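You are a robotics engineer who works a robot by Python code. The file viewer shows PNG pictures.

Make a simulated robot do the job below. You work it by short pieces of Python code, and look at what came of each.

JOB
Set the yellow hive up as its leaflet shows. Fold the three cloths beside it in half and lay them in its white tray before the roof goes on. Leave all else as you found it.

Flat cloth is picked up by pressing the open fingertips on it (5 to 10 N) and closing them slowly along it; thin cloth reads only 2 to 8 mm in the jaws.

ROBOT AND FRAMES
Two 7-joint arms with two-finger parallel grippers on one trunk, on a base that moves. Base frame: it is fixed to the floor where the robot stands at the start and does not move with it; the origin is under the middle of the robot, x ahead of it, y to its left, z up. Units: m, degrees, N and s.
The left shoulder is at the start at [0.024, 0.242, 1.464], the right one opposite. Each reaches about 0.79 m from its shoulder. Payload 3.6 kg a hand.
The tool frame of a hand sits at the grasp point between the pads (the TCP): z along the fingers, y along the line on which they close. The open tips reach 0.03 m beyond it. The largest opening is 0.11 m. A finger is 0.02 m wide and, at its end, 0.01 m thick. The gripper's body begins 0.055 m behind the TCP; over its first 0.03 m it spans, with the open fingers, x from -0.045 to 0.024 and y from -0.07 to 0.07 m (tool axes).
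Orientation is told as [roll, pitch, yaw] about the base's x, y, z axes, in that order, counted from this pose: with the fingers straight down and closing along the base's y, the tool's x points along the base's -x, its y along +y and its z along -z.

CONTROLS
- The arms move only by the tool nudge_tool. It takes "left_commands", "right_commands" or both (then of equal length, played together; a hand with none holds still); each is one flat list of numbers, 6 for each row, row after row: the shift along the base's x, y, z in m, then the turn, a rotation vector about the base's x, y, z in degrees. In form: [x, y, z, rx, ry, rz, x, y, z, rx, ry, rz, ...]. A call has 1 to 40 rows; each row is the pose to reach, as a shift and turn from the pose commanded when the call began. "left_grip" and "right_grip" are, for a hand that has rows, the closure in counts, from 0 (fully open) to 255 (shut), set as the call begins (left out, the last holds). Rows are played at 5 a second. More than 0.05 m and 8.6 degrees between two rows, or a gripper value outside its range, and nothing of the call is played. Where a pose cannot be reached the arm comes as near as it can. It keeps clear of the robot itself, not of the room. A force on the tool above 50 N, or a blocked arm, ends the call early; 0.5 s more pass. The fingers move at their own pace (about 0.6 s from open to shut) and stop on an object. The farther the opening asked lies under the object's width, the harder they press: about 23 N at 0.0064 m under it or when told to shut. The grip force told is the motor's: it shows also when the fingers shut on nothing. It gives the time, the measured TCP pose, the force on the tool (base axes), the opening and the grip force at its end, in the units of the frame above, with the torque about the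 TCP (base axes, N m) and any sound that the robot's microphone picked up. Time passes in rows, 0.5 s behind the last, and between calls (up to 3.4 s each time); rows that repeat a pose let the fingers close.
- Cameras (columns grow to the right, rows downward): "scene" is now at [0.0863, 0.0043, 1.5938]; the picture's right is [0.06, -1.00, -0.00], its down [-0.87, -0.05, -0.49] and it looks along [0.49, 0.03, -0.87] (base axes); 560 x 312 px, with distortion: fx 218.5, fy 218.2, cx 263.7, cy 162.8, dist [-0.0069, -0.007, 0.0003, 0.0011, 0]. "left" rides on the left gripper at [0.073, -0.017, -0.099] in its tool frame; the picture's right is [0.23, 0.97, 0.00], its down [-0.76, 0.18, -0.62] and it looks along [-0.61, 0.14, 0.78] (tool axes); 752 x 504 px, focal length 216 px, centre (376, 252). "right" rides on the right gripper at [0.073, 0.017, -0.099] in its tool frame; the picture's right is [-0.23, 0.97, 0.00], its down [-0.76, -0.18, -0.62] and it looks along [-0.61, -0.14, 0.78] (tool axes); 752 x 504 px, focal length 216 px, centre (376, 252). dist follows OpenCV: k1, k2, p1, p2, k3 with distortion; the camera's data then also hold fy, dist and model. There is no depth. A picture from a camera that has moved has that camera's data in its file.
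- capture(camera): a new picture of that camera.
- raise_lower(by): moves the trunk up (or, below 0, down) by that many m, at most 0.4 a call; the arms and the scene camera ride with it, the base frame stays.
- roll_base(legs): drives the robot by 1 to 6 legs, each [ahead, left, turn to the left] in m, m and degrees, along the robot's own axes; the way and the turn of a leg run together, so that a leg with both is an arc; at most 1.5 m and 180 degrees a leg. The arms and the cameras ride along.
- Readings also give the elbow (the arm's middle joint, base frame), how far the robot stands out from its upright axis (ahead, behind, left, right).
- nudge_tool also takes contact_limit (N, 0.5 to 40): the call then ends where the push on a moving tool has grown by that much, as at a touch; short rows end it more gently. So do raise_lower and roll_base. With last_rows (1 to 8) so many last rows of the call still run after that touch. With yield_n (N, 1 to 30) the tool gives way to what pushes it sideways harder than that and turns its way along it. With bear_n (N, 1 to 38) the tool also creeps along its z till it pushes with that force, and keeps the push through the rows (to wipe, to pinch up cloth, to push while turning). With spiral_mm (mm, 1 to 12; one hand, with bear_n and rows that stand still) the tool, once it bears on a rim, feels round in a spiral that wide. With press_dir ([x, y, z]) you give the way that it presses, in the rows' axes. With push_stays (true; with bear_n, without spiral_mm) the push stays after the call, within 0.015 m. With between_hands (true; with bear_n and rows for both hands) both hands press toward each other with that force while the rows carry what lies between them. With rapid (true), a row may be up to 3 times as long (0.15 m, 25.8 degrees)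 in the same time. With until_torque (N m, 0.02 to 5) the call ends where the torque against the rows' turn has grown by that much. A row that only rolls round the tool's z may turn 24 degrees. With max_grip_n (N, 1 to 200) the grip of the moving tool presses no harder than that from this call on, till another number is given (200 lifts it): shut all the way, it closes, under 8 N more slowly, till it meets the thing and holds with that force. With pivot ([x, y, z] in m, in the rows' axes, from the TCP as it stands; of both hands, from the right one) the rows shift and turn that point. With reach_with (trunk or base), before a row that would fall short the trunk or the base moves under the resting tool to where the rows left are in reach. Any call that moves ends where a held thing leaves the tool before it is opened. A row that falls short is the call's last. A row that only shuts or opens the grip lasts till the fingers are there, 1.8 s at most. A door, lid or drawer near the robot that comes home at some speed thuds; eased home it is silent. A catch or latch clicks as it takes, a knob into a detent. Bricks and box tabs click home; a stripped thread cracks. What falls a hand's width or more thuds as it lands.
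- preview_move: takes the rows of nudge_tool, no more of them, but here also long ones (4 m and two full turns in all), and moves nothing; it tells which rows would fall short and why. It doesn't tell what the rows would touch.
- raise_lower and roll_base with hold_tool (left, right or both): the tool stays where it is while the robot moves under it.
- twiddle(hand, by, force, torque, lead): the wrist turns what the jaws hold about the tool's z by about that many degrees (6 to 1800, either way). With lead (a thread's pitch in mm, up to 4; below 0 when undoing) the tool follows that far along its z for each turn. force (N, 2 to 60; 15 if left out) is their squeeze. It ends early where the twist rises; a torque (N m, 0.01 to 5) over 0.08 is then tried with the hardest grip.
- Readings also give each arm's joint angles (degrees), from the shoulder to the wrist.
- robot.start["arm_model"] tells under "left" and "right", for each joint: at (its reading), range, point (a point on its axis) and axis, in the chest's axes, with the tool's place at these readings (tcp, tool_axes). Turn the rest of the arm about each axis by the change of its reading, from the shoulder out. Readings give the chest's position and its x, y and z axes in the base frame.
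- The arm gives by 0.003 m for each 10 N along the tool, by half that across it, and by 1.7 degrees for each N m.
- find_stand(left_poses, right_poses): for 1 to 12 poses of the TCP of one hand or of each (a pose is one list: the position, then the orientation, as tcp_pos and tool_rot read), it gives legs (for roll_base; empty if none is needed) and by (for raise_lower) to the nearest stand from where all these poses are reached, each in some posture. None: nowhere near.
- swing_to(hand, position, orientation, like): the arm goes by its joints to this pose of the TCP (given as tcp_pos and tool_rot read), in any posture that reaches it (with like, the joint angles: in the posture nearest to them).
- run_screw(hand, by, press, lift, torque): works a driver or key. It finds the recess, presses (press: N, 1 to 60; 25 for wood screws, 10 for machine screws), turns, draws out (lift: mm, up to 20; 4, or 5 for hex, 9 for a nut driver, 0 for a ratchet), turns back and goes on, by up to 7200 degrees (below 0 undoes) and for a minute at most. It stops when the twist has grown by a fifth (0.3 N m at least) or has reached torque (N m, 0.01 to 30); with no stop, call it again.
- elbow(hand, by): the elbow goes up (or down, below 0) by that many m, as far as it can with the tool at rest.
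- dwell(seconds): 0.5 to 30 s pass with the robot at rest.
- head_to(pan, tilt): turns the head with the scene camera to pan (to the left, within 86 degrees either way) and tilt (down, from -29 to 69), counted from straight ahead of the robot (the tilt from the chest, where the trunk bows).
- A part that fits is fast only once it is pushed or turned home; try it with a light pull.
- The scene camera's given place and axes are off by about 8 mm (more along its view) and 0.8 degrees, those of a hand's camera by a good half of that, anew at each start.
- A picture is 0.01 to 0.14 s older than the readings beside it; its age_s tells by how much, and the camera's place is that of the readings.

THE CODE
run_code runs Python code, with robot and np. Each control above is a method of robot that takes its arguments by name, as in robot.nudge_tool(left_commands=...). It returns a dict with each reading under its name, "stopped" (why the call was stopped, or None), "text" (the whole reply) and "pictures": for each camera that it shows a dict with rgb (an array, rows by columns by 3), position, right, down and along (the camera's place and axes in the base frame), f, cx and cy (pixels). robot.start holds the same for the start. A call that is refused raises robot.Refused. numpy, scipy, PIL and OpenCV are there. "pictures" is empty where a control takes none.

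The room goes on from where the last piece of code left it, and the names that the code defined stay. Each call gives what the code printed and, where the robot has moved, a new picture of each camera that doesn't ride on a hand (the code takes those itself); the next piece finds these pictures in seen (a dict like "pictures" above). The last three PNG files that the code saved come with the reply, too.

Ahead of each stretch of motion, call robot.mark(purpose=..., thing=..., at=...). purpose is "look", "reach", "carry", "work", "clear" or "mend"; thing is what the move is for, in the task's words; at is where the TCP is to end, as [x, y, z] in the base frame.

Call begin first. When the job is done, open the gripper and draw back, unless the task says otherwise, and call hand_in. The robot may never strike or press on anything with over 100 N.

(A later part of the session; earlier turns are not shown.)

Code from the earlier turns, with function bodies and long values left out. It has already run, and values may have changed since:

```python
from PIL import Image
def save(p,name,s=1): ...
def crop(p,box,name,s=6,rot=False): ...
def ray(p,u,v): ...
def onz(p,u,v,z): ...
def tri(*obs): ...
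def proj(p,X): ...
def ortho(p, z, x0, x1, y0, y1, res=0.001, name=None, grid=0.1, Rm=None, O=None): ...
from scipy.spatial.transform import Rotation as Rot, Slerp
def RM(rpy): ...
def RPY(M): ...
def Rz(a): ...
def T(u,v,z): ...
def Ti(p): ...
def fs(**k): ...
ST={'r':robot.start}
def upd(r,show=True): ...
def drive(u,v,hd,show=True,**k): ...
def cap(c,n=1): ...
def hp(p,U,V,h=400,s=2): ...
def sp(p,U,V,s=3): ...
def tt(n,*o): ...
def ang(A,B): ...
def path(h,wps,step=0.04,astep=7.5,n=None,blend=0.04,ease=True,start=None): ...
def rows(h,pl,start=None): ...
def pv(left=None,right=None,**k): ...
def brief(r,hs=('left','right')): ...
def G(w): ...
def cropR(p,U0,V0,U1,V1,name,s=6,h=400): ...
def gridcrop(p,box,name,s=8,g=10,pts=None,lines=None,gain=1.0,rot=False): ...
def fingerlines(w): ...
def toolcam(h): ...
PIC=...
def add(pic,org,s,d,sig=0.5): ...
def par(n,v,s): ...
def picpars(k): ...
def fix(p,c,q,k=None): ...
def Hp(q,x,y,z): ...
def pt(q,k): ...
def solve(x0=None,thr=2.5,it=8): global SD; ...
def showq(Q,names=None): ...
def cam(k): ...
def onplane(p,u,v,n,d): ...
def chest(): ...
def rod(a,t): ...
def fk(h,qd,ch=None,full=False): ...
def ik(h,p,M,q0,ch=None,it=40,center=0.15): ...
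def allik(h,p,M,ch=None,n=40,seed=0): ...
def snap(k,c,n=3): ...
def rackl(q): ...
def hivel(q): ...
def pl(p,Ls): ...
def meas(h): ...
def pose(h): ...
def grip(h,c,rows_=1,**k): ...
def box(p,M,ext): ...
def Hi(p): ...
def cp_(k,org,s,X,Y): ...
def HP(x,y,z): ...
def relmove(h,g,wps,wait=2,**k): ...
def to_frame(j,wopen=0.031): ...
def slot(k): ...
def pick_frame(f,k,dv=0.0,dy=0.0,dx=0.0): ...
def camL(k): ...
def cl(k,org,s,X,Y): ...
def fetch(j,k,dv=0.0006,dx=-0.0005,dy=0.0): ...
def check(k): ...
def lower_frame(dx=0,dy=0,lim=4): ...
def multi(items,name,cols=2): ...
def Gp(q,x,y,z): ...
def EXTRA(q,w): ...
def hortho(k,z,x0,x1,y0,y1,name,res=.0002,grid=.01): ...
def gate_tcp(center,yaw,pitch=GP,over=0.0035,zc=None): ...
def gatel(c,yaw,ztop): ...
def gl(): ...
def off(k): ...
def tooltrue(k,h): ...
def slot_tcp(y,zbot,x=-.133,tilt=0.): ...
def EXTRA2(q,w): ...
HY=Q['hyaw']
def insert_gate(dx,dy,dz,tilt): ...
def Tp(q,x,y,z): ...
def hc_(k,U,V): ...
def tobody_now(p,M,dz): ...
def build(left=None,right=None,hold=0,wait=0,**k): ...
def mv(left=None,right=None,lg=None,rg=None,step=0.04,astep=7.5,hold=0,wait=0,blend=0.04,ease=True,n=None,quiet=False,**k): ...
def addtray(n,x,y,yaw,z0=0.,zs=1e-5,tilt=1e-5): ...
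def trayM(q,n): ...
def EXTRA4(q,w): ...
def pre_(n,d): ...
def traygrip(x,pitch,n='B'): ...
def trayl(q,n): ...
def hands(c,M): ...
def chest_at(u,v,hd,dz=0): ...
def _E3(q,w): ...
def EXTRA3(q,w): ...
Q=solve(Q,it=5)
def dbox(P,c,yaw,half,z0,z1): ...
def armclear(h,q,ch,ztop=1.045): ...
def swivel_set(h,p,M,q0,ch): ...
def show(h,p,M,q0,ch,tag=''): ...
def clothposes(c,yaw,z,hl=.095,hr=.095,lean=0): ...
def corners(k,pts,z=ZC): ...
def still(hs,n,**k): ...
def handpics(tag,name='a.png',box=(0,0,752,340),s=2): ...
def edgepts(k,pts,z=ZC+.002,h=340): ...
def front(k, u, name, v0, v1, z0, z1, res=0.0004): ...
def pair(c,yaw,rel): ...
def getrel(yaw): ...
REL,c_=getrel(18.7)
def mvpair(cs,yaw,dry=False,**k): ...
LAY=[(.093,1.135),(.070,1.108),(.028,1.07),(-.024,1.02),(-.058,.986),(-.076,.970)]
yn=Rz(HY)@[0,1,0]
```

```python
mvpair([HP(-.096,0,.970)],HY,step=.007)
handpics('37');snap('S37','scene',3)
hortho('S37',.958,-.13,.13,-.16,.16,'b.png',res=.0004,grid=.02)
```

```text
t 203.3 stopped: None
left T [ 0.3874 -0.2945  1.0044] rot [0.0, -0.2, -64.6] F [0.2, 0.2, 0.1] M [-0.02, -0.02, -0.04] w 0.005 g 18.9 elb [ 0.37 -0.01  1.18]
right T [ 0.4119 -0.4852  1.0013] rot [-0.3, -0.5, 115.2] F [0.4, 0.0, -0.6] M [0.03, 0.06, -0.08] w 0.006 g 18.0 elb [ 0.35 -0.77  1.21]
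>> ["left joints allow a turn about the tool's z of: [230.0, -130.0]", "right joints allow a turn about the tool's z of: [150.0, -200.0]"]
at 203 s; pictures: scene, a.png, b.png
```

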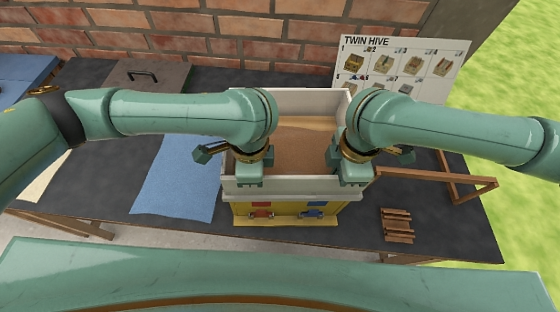

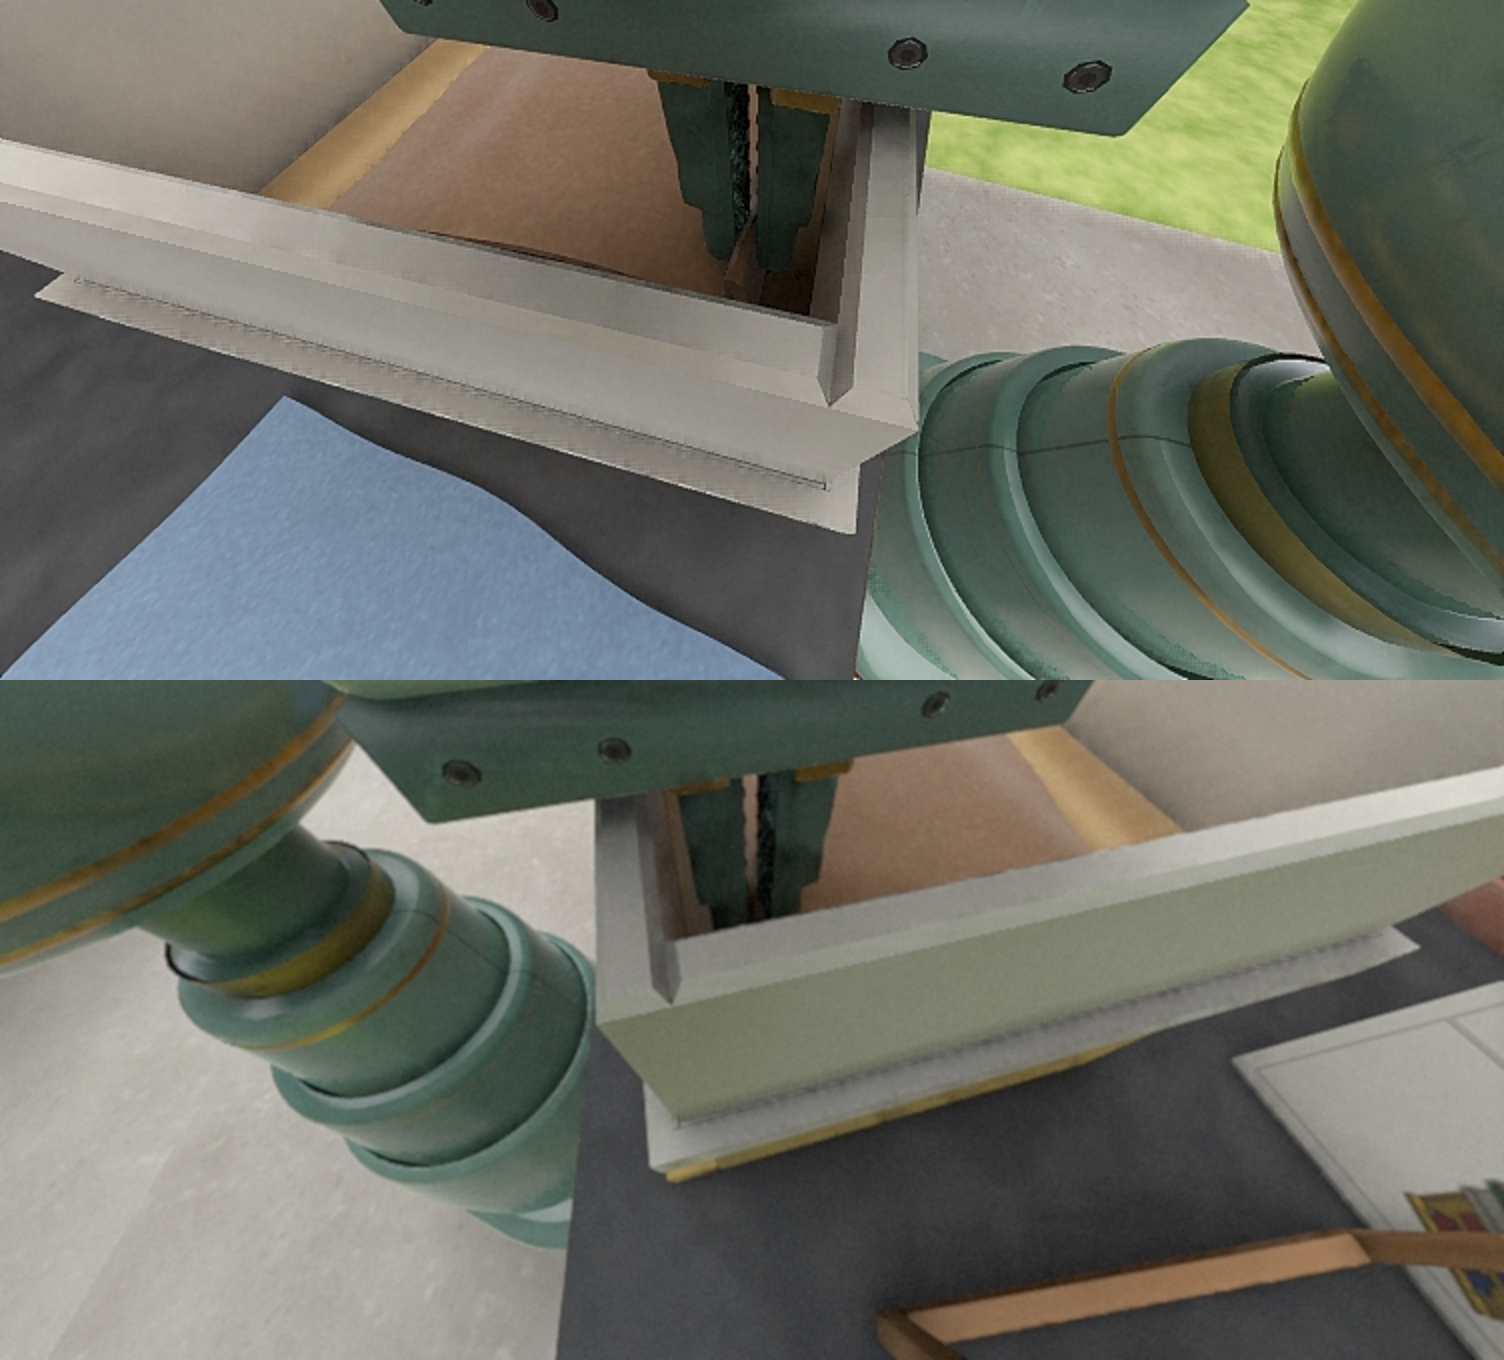

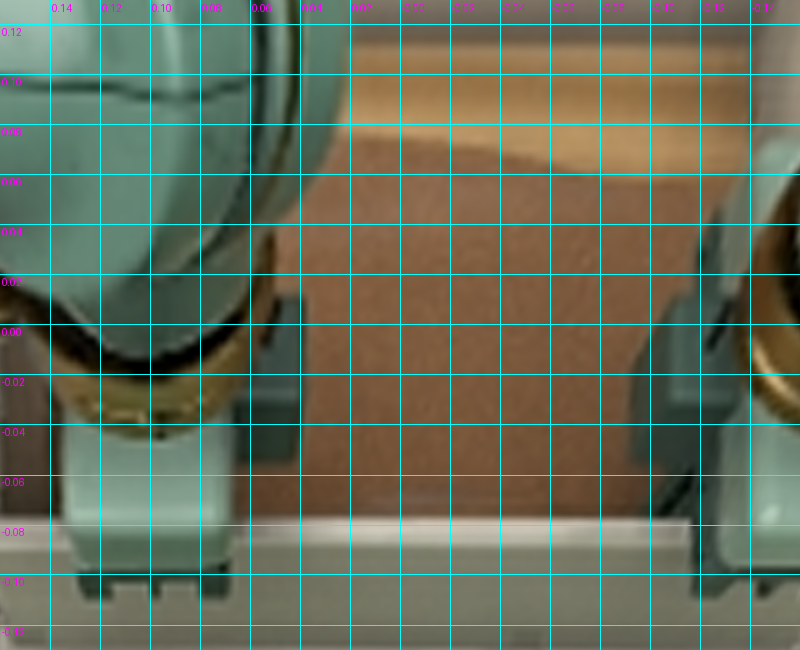

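```python
robot.mark(purpose='clear',thing='brown cloth',at=list(pair(HP(-.05,0,1.12),HY,REL)['right'][0]))
mvpair([HP(-.091,0,.972)],HY,n=3,lg=G(.02),rg=G(.02),quiet=True)
mvpair([HP(-.088,0,1.04),HP(-.04,0,1.13)],HY,step=.025)
handpics('38');snap('S38','scene',3)
def hview(k,name=None,z=.957,res=.0005): return ortho(cam(k),z,-.135,.135,-.16,.16,res,name,None,Rz(Q['hyaw']),np.array([Q['hx'],Q['hy'],0]))
def three(tag,name='b.png',z=.957):
    ims=[hview(c+tag,z=z) for c in'LSR'];a=Image.new('RGB',(sum(i.width for i in ims),ims[0].height))
    for n,i in enumerate(ims): a.paste(i.point(lambda x:255*(x/255)**.8),(n*ims[0].width,0))
    a.save(name)
three('38')
```

```text
t 206.6 stopped: None
left T [ 0.4428 -0.2884  1.1644] rot [-0.1, 0.0, -64.6] F [-0.2, 0.2, 0.2] M [-0.02, -0.03, 0.0] w 0.02 g 0.1 elb [ 0.4  -0.01  1.3 ]
right T [ 0.4678 -0.4781  1.1616] rot [-0.2, -0.5, 115.2] F [0.2, 0.1, 0.1] M [-0.02, 0.04, -0.02] w 0.02 g 0.2 elb [ 0.38 -0.75  1.32]
>> ["left joints allow a turn about the tool's z of: [240.0, -190.0]", "right joints allow a turn about the tool's z of: [190.0, -220.0]"]
at 207 s; pictures: scene, a.png, b.png
```

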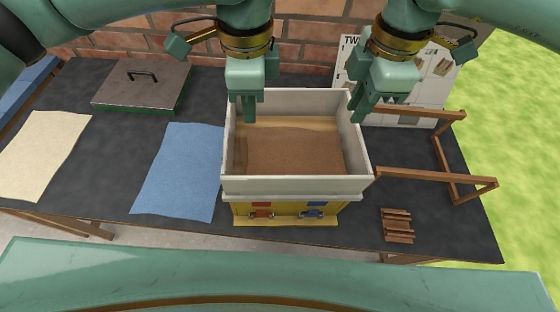

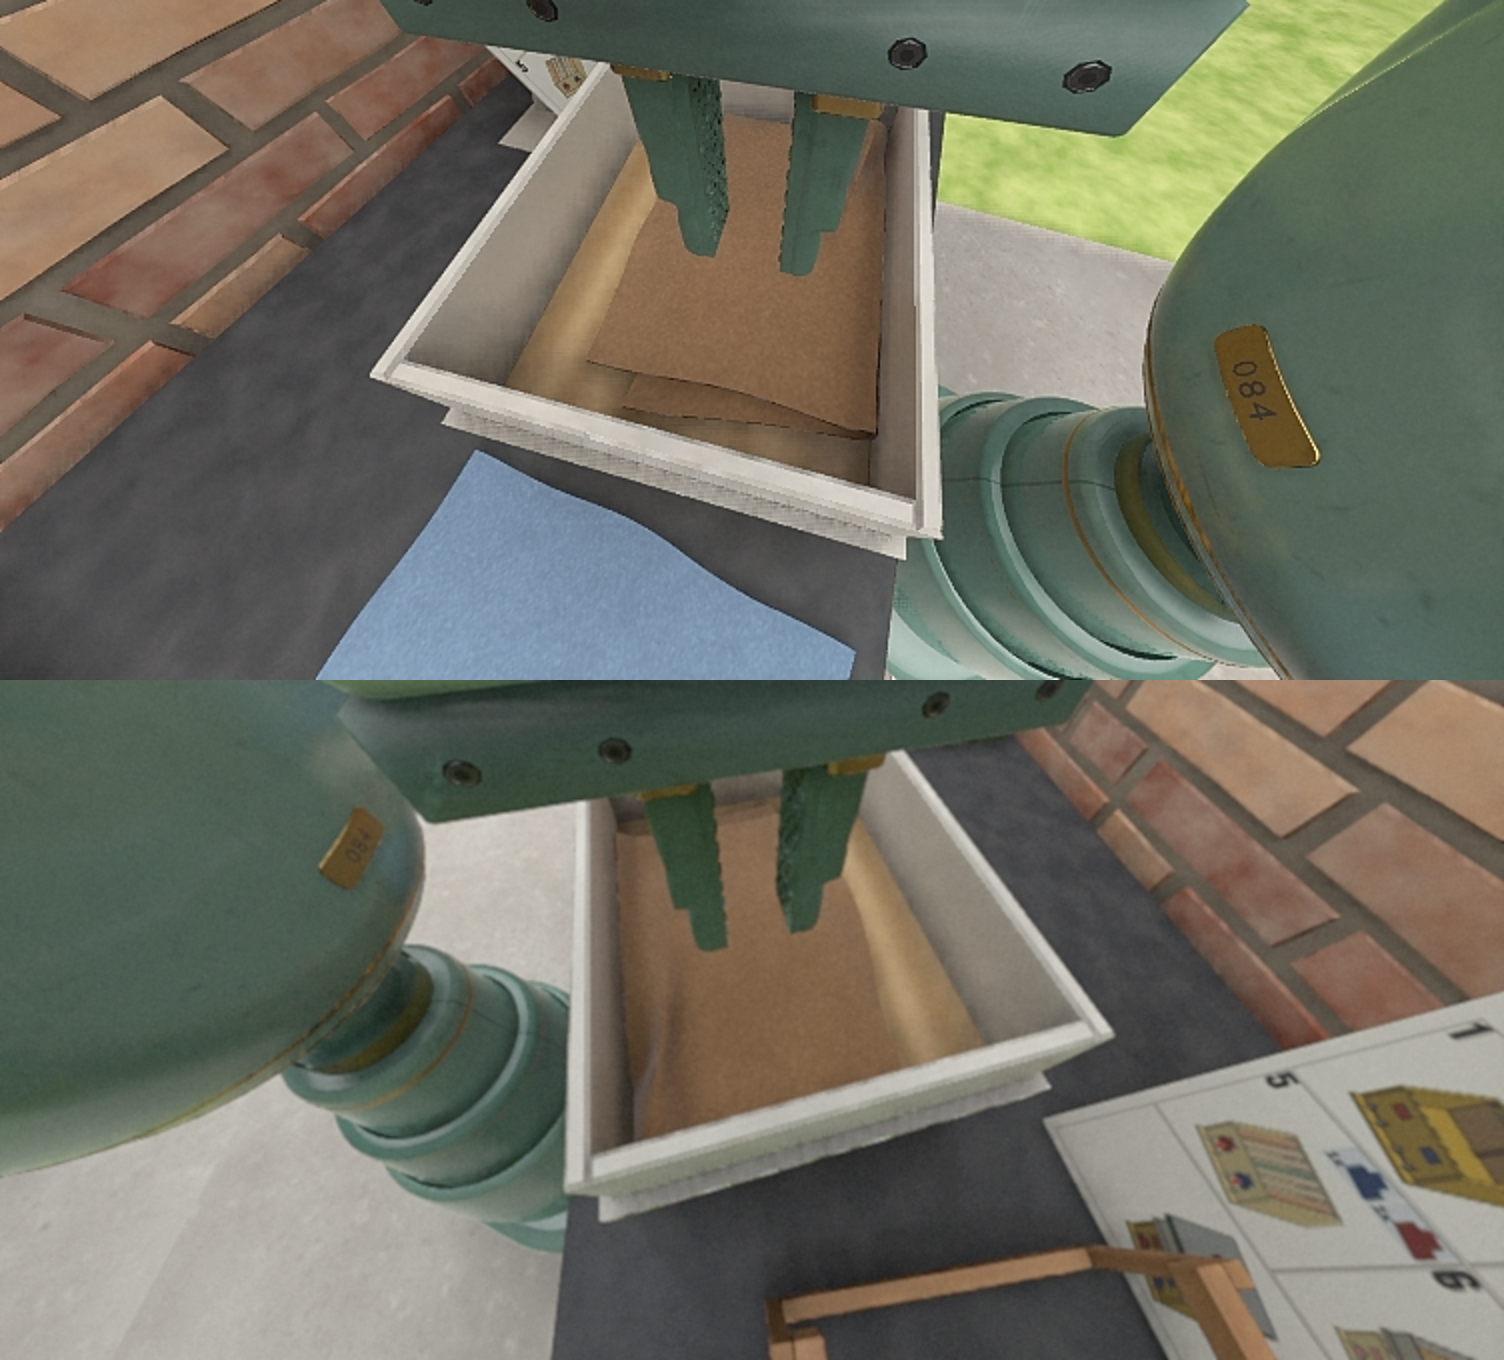

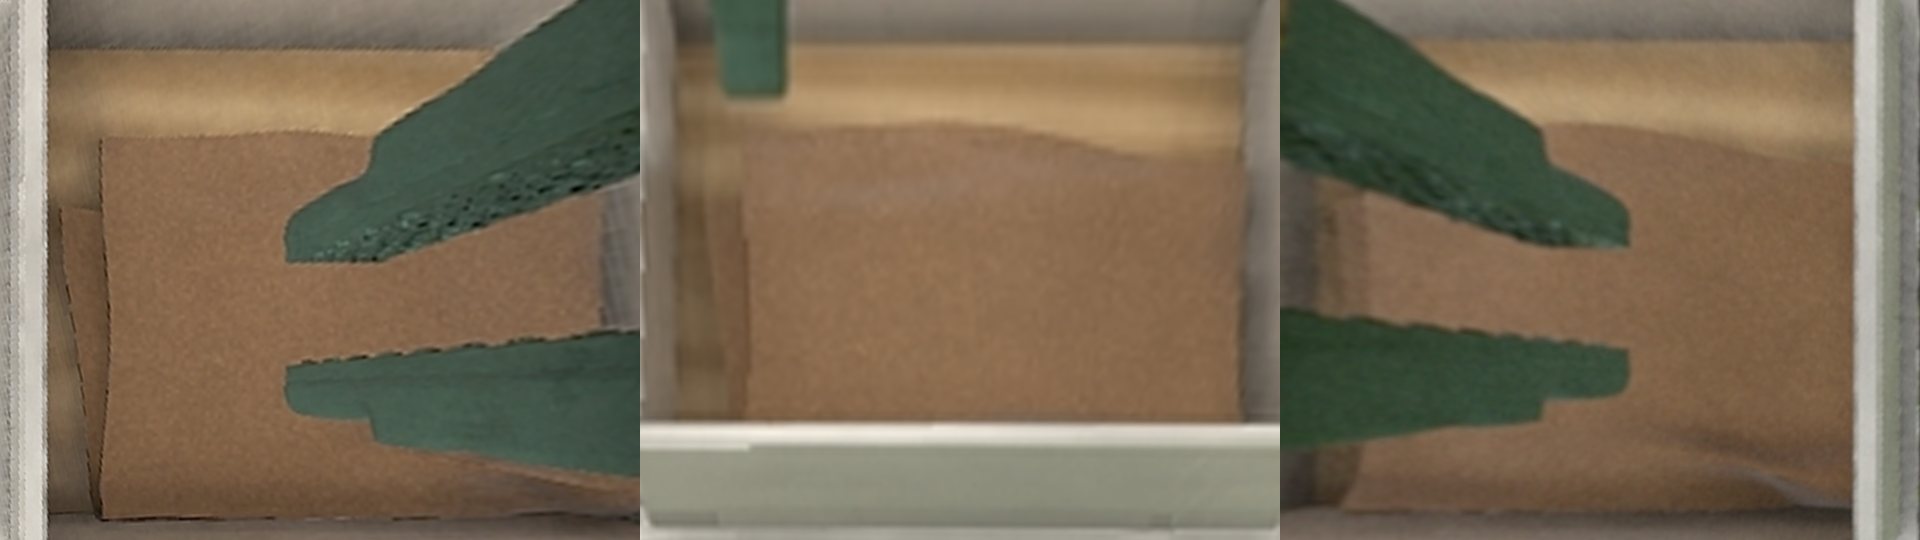

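```python
snap('L38','left',6);snap('S38','scene',8)
gridcrop(PIC['L38'][1],(300,105,480,200),'a.png',9,0,gain=1.5);Image.open('a.png').rotate(180).save('a.png')
gridcrop(PIC['S38'][1],(225,105,355,180),'b.png',11,0,gain=1.2)
gridcrop(PIC['L38'][1],(295,240,445,300),'c.png',10,0,gain=1.5);Image.open('c.png').rotate(180).save('c.png')
```

```text
at 207 s; pictures: a.png, b.png, c.png
```

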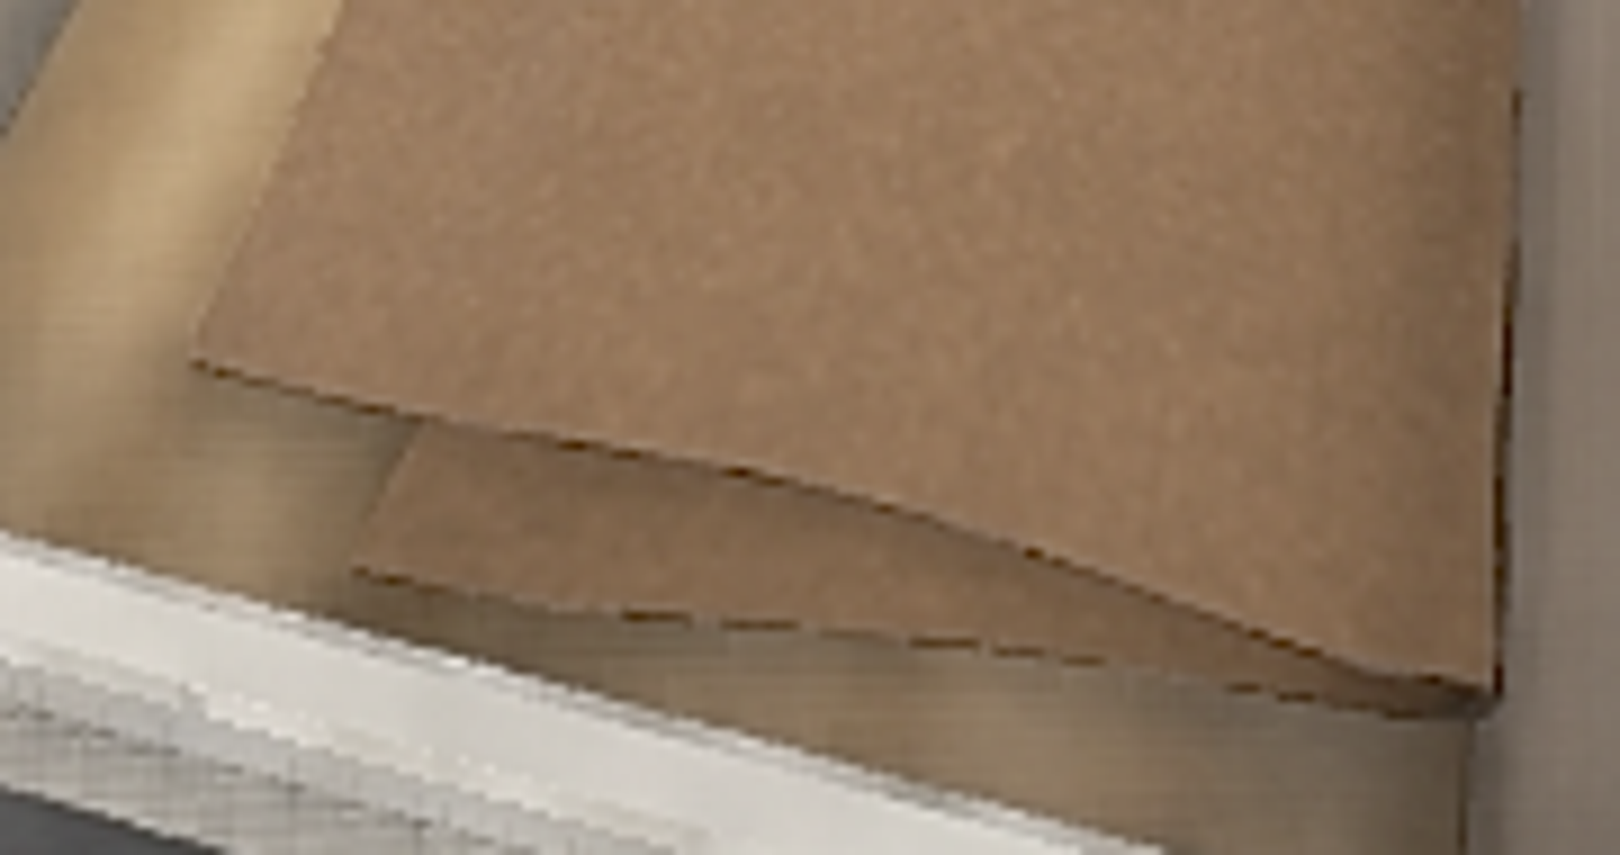

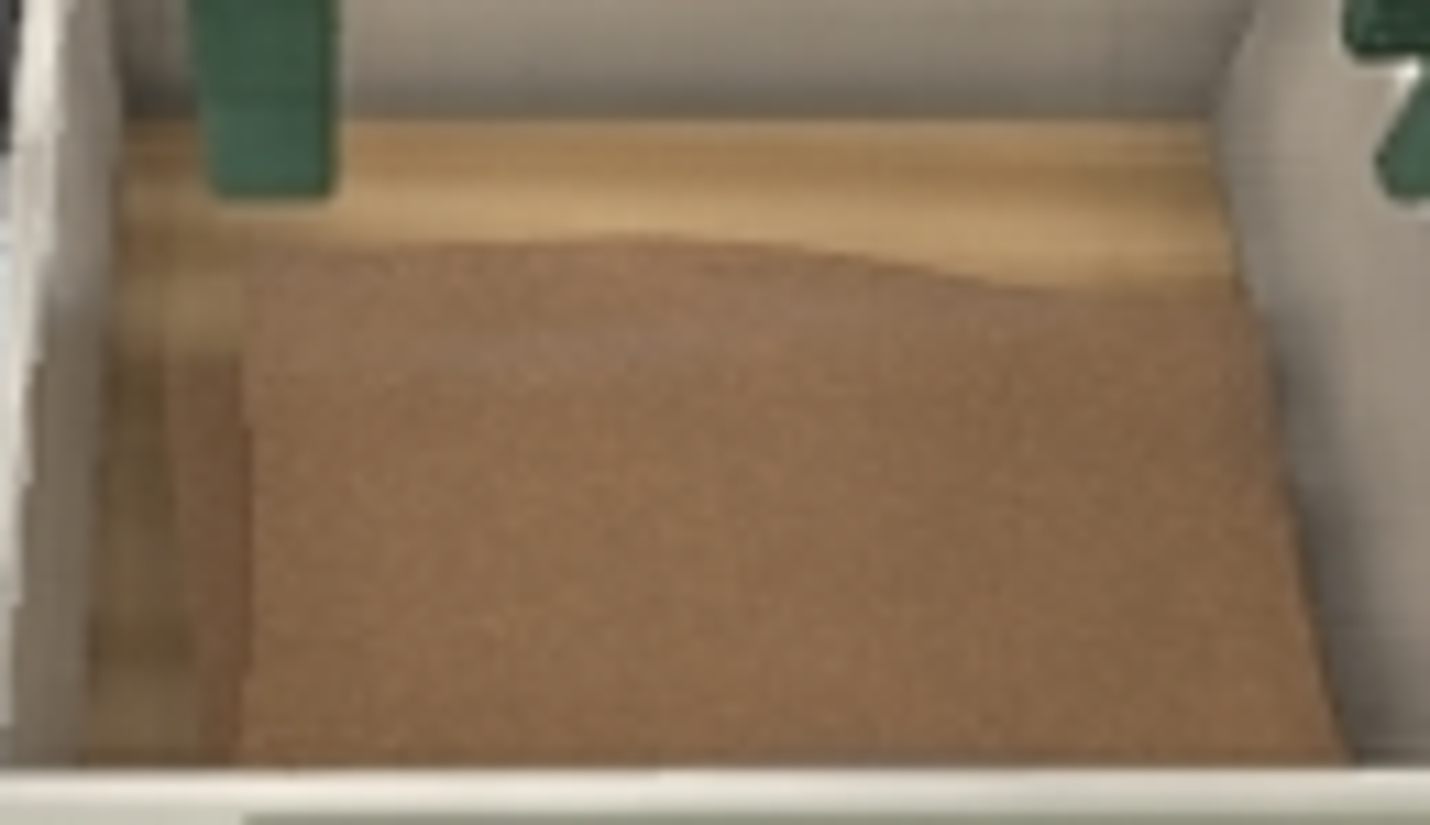

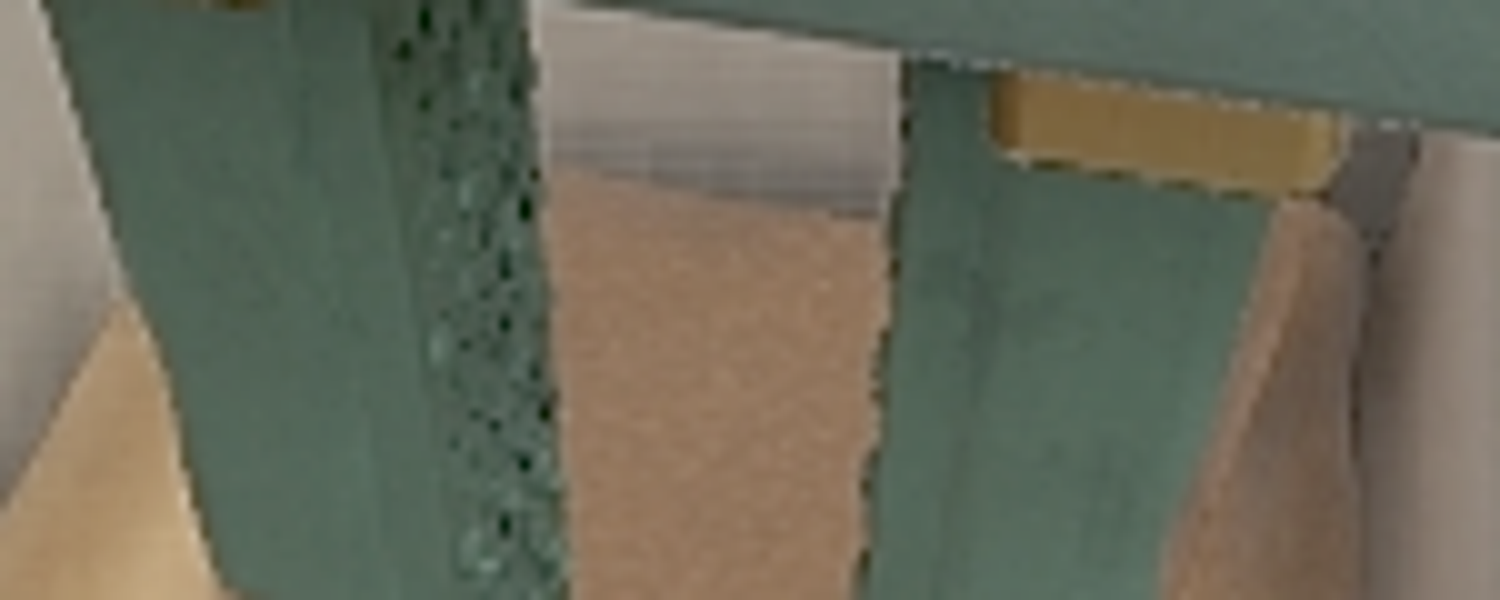

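```python
def leanM(yaw_off,back,right):
    """fingers down, top of the hand leaned toward -x (back) and toward -y (right) of the hive"""
    return Rz(HY)@Rot.from_euler('yx',[-back,right],degrees=True).as_matrix()@RM([0,0,yaw_off])
def attip(p,M): return (np.array(p)-M@[0,0,.03],M)
MLm=leanM(-90,8,10);MRm=leanM(90,18,10)
print((Rz(HY).T@MLm)[:,2],(Rz(HY).T@MRm)[:,2])
tL=HP(.024,.1245,.968);tR=HP(.074,-.012,.969)
WL=[attip(HP(.015,.118,1.06),MLm),attip(tL,MLm)];WR=[attip(HP(.05,-.02,1.06),MRm),attip(tR,MRm)]
robot.mark(purpose='mend',thing='brown cloth',at=list(WL[-1][0]))
t=pv(left=WL,right=WR,step=.025)['text']
if 'every row' in t:
    mv(left=WL,right=WR,step=.025,lg=255,rg=255)
    handpics('39');snap('S39','scene',4);three('39')
```

```text
[ 0.1392  0.172  -0.9752] [ 0.309   0.1651 -0.9366]
every row is in reach
t 208.9 stopped: None
left T [ 0.5025 -0.2565  0.9967] rot [8.0, 10.0, -64.6] F [0.2, -0.1, 0.2] M [0.02, 0.04, 0.03] w 0.0 g 18.5 elb [ 0.38 -0.02  1.19]
right T [ 0.5629 -0.3873  0.9971] rot [-18.1, -10.1, 115.5] F [0.2, -0.1, 0.4] M [-0.01, 0.04, -0.01] w 0.0 g 18.2 elb [ 0.38 -0.68  1.18]
>> ["left joints allow a turn about the tool's z of: [210.0, -140.0]", "right joints allow a turn about the tool's z of: [200.0, -170.0]"]
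at 209 s; pictures: scene, a.png, b.png
```

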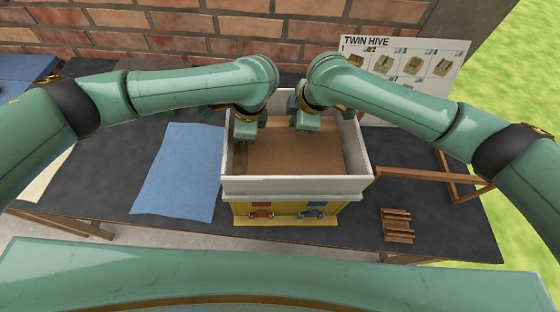

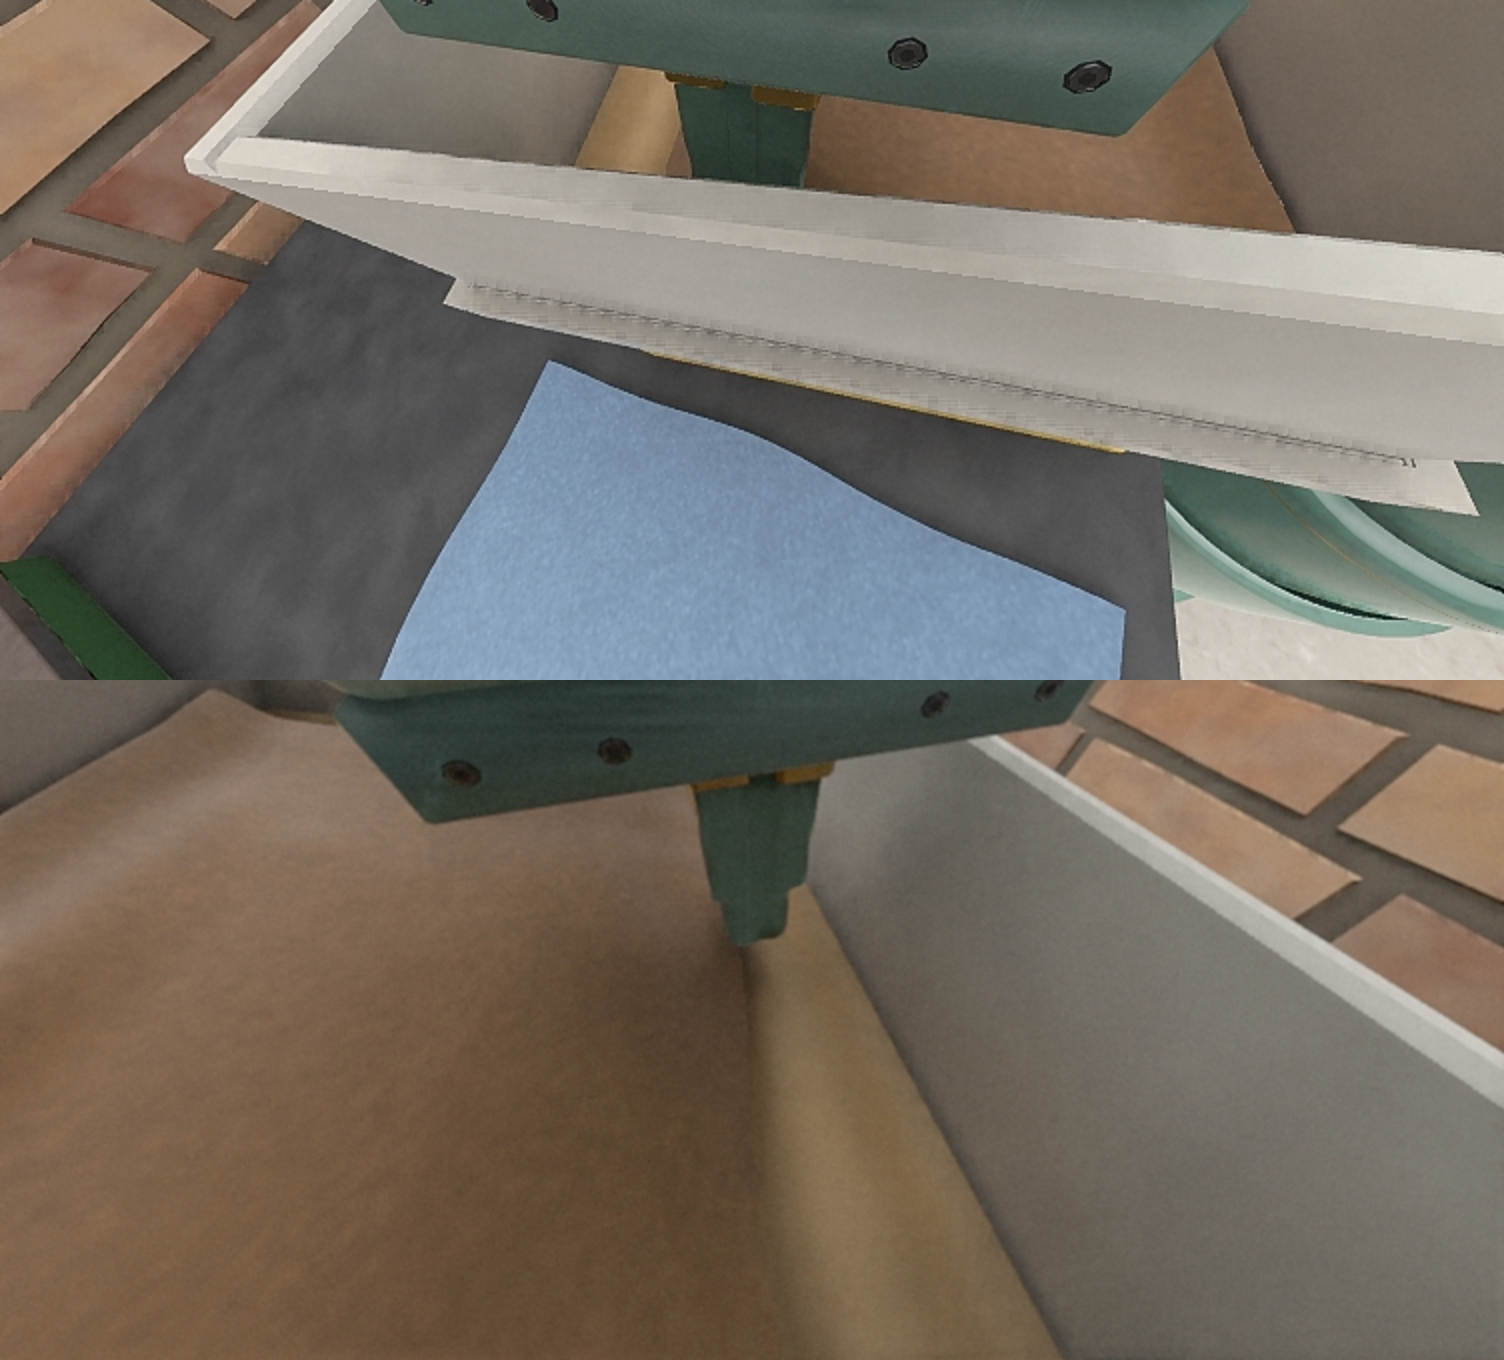

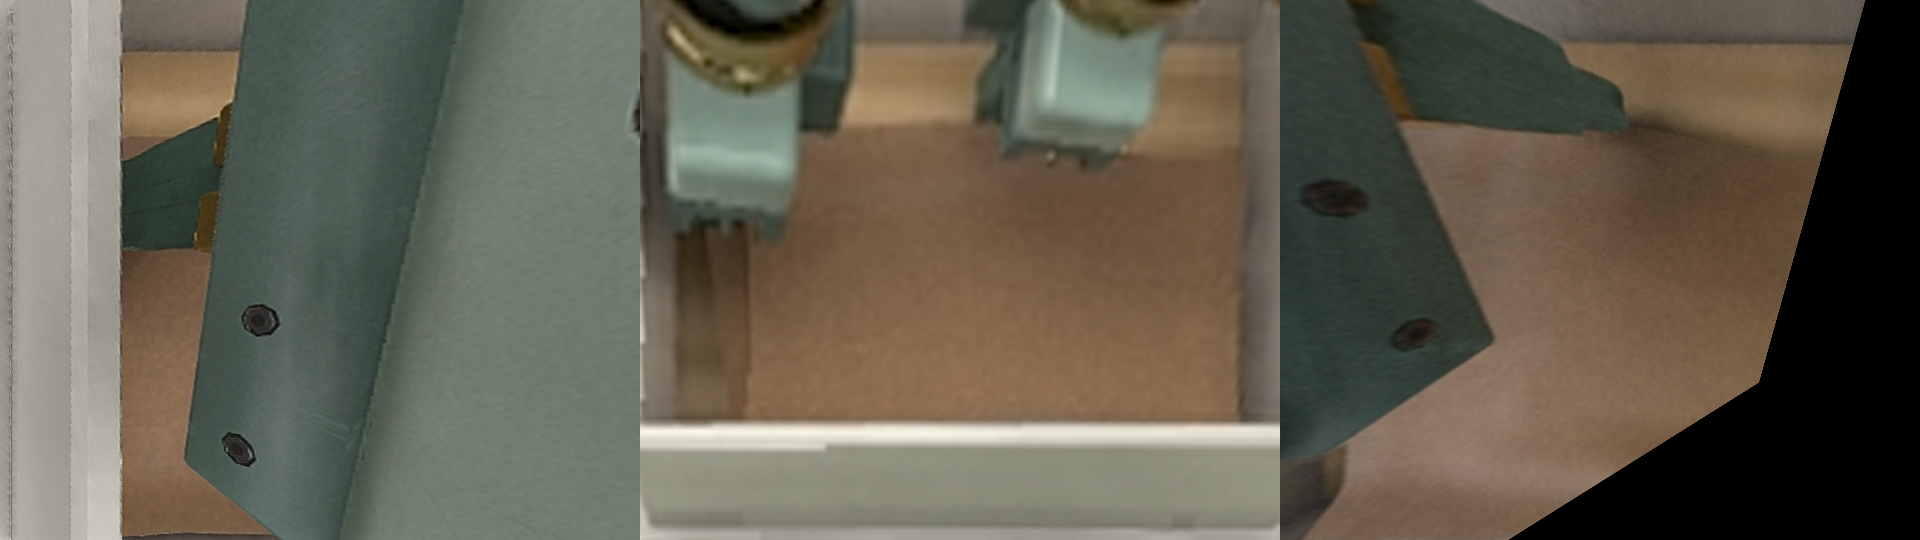

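```python
dR=list(Rz(HY)@[-.004,0,0])+[0,0,0]
r=robot.nudge_tool(left_commands=[0]*6*6,right_commands=dR*6,bear_n=3,press_dir=[0,0,-1]);upd(r,False);CMD={};brief(r)
print([Hi(meas(h)[0]+meas(h)[1]@[0,0,.03]) for h in('left','right')])
```

```text
t 210.6 stopped: None
left T [ 0.5028 -0.2568  0.9912] rot [8.1, 10.0, -64.6] F [0.1, 0.0, 0.1] M [-0.01, -0.01, 0.01] w 0.0 g 18.4 elb [ 0.37 -0.02  1.19]
right T [ 0.5584 -0.3887  0.9895] rot [-18.2, -10.1, 115.5] F [0.3, 0.0, 0.7] M [-0.02, 0.01, -0.02] w 0.0 g 17.9 elb [ 0.37 -0.69  1.17]
>> ['left_mean force: [0.24, -0.03, 0.09]', 'right_mean force: [0.43, 0.02, -0.1]', "left joints allow a turn about the tool's z of: [200.0, -140.0]", "right joints allow a turn about the tool's z of: [200.0, -180.0]"]
[array([0.0236, 0.124 , 0.962 ]), array([ 0.0693, -0.0134,  0.9614])]
at 211 s; pictures: scene
```

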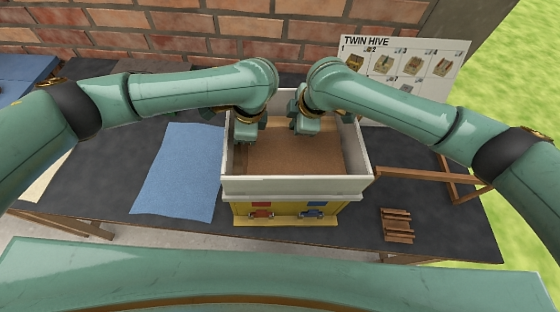

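```python
print(pose('left'),pose('right'))
handpics('40')
```

```text
(array([ 0.559 , -0.0791,  0.9912]), array([[-0.4224,  0.9048,  0.0535],
       [ 0.8896,  0.4026,  0.2157],
       [ 0.1736,  0.1388, -0.975 ]])) (array([ 0.6545, -0.1857,  0.9895]), array([[ 0.4238, -0.881 ,  0.2102],
       [-0.8886, -0.3595,  0.2848],
       [-0.1754, -0.3075, -0.9353]]))
at 211 s; pictures: a.png
```

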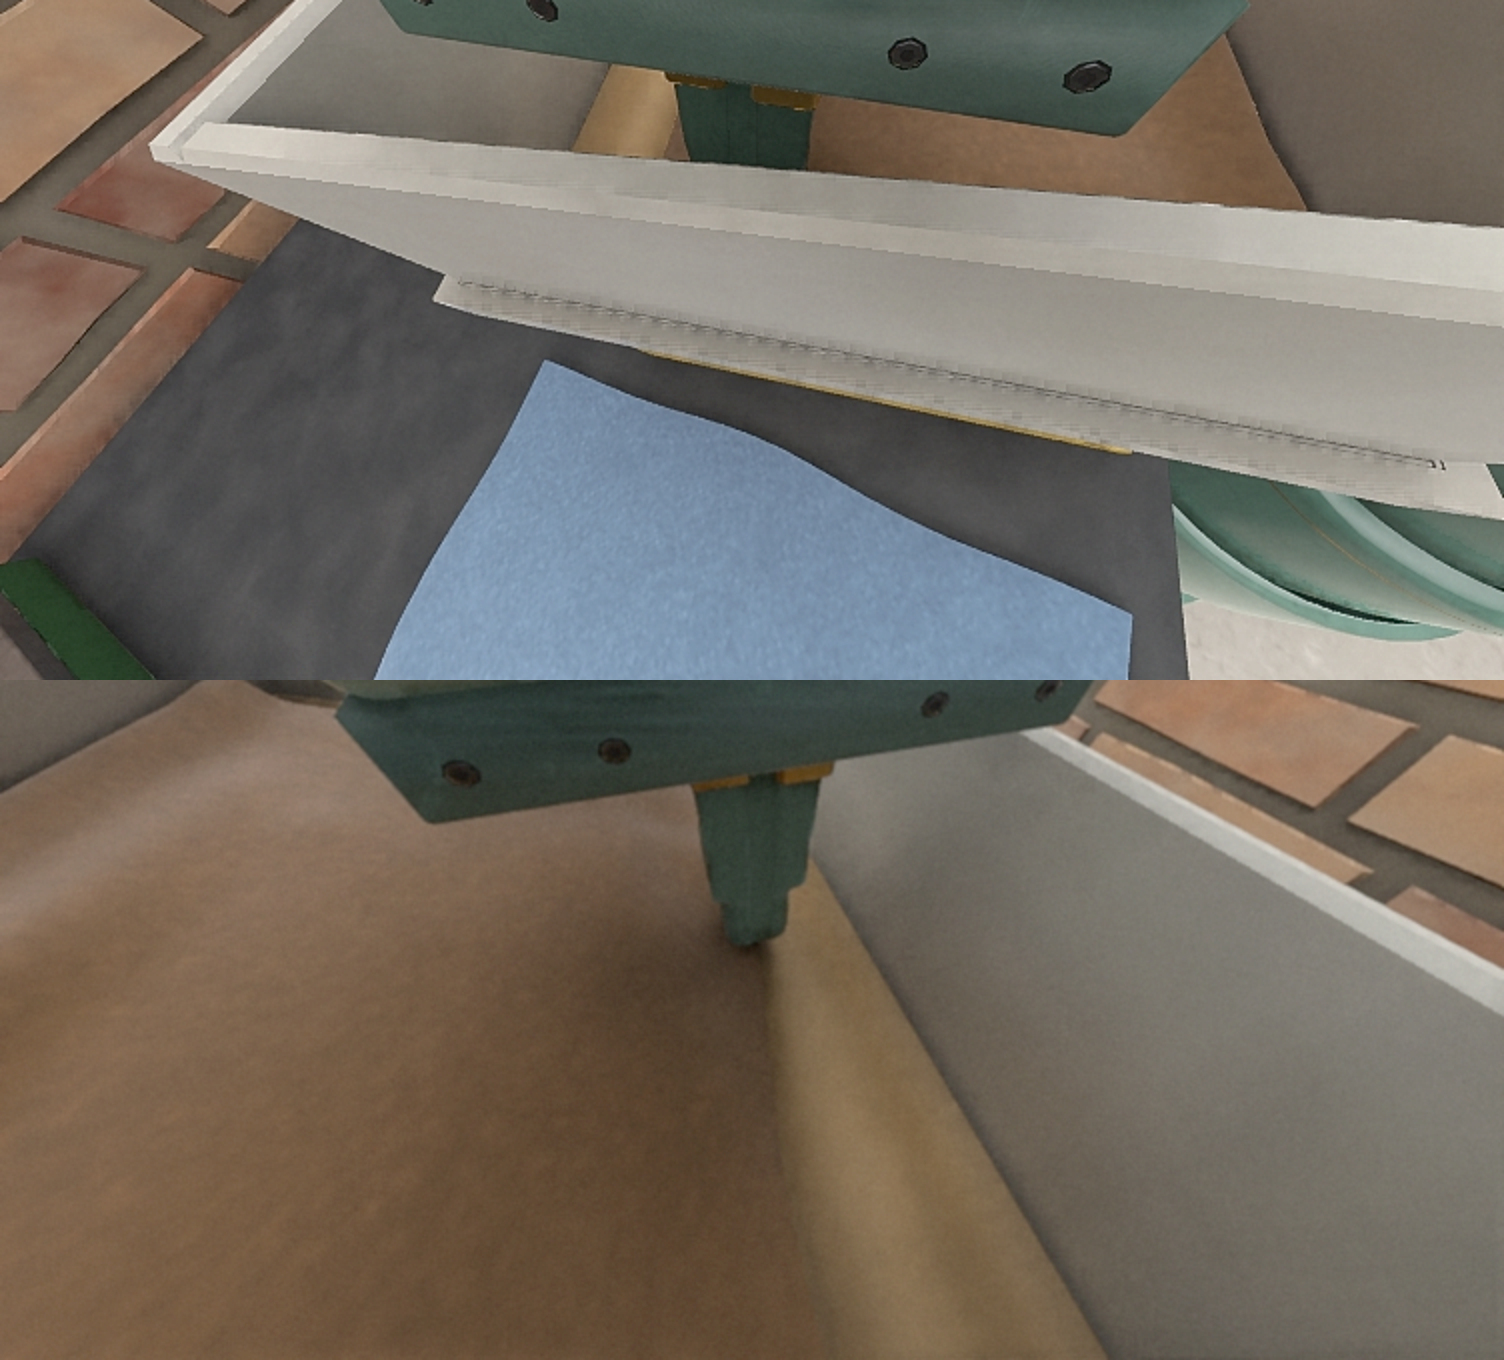

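```python
robot.mark(purpose='mend',thing='brown cloth in the tray',at=[float(x) for x in pose('left')[0]+Rz(HY)@[.028,-.004,-.004]])
r=still(('left','right'),8,bear_n=3,press_dir=[0,0,-1])
for h in('left','right'): print(h,Hi(meas(h)[0]+meas(h)[1]@[0,0,.03]))
handpics('41')
```

```text
t 212.4 stopped: None
left T [ 0.5026 -0.2571  0.9888] rot [8.1, 9.9, -64.6] F [-0.1, 0.6, 3.2] M [-0.01, 0.02, 0.03] w 0.0 g 18.1 elb [ 0.37 -0.02  1.19]
right T [ 0.5584 -0.3885  0.9886] rot [-18.2, -10.1, 115.5] F [0.4, -0.6, 2.7] M [0.01, 0.02, -0.01] w 0.0 g 18.1 elb [ 0.37 -0.69  1.17]
>> ['left_mean force: [0.06, 0.49, 2.09]', 'right_mean force: [0.5, -0.27, 2.35]', "left joints allow a turn about the tool's z of: [200.0, -140.0]", "right joints allow a turn about the tool's z of: [200.0, -180.0]"]
left [0.0233 0.1236 0.9595]
right [ 0.0693 -0.0132  0.9605]
at 212 s; pictures: scene, a.png
```

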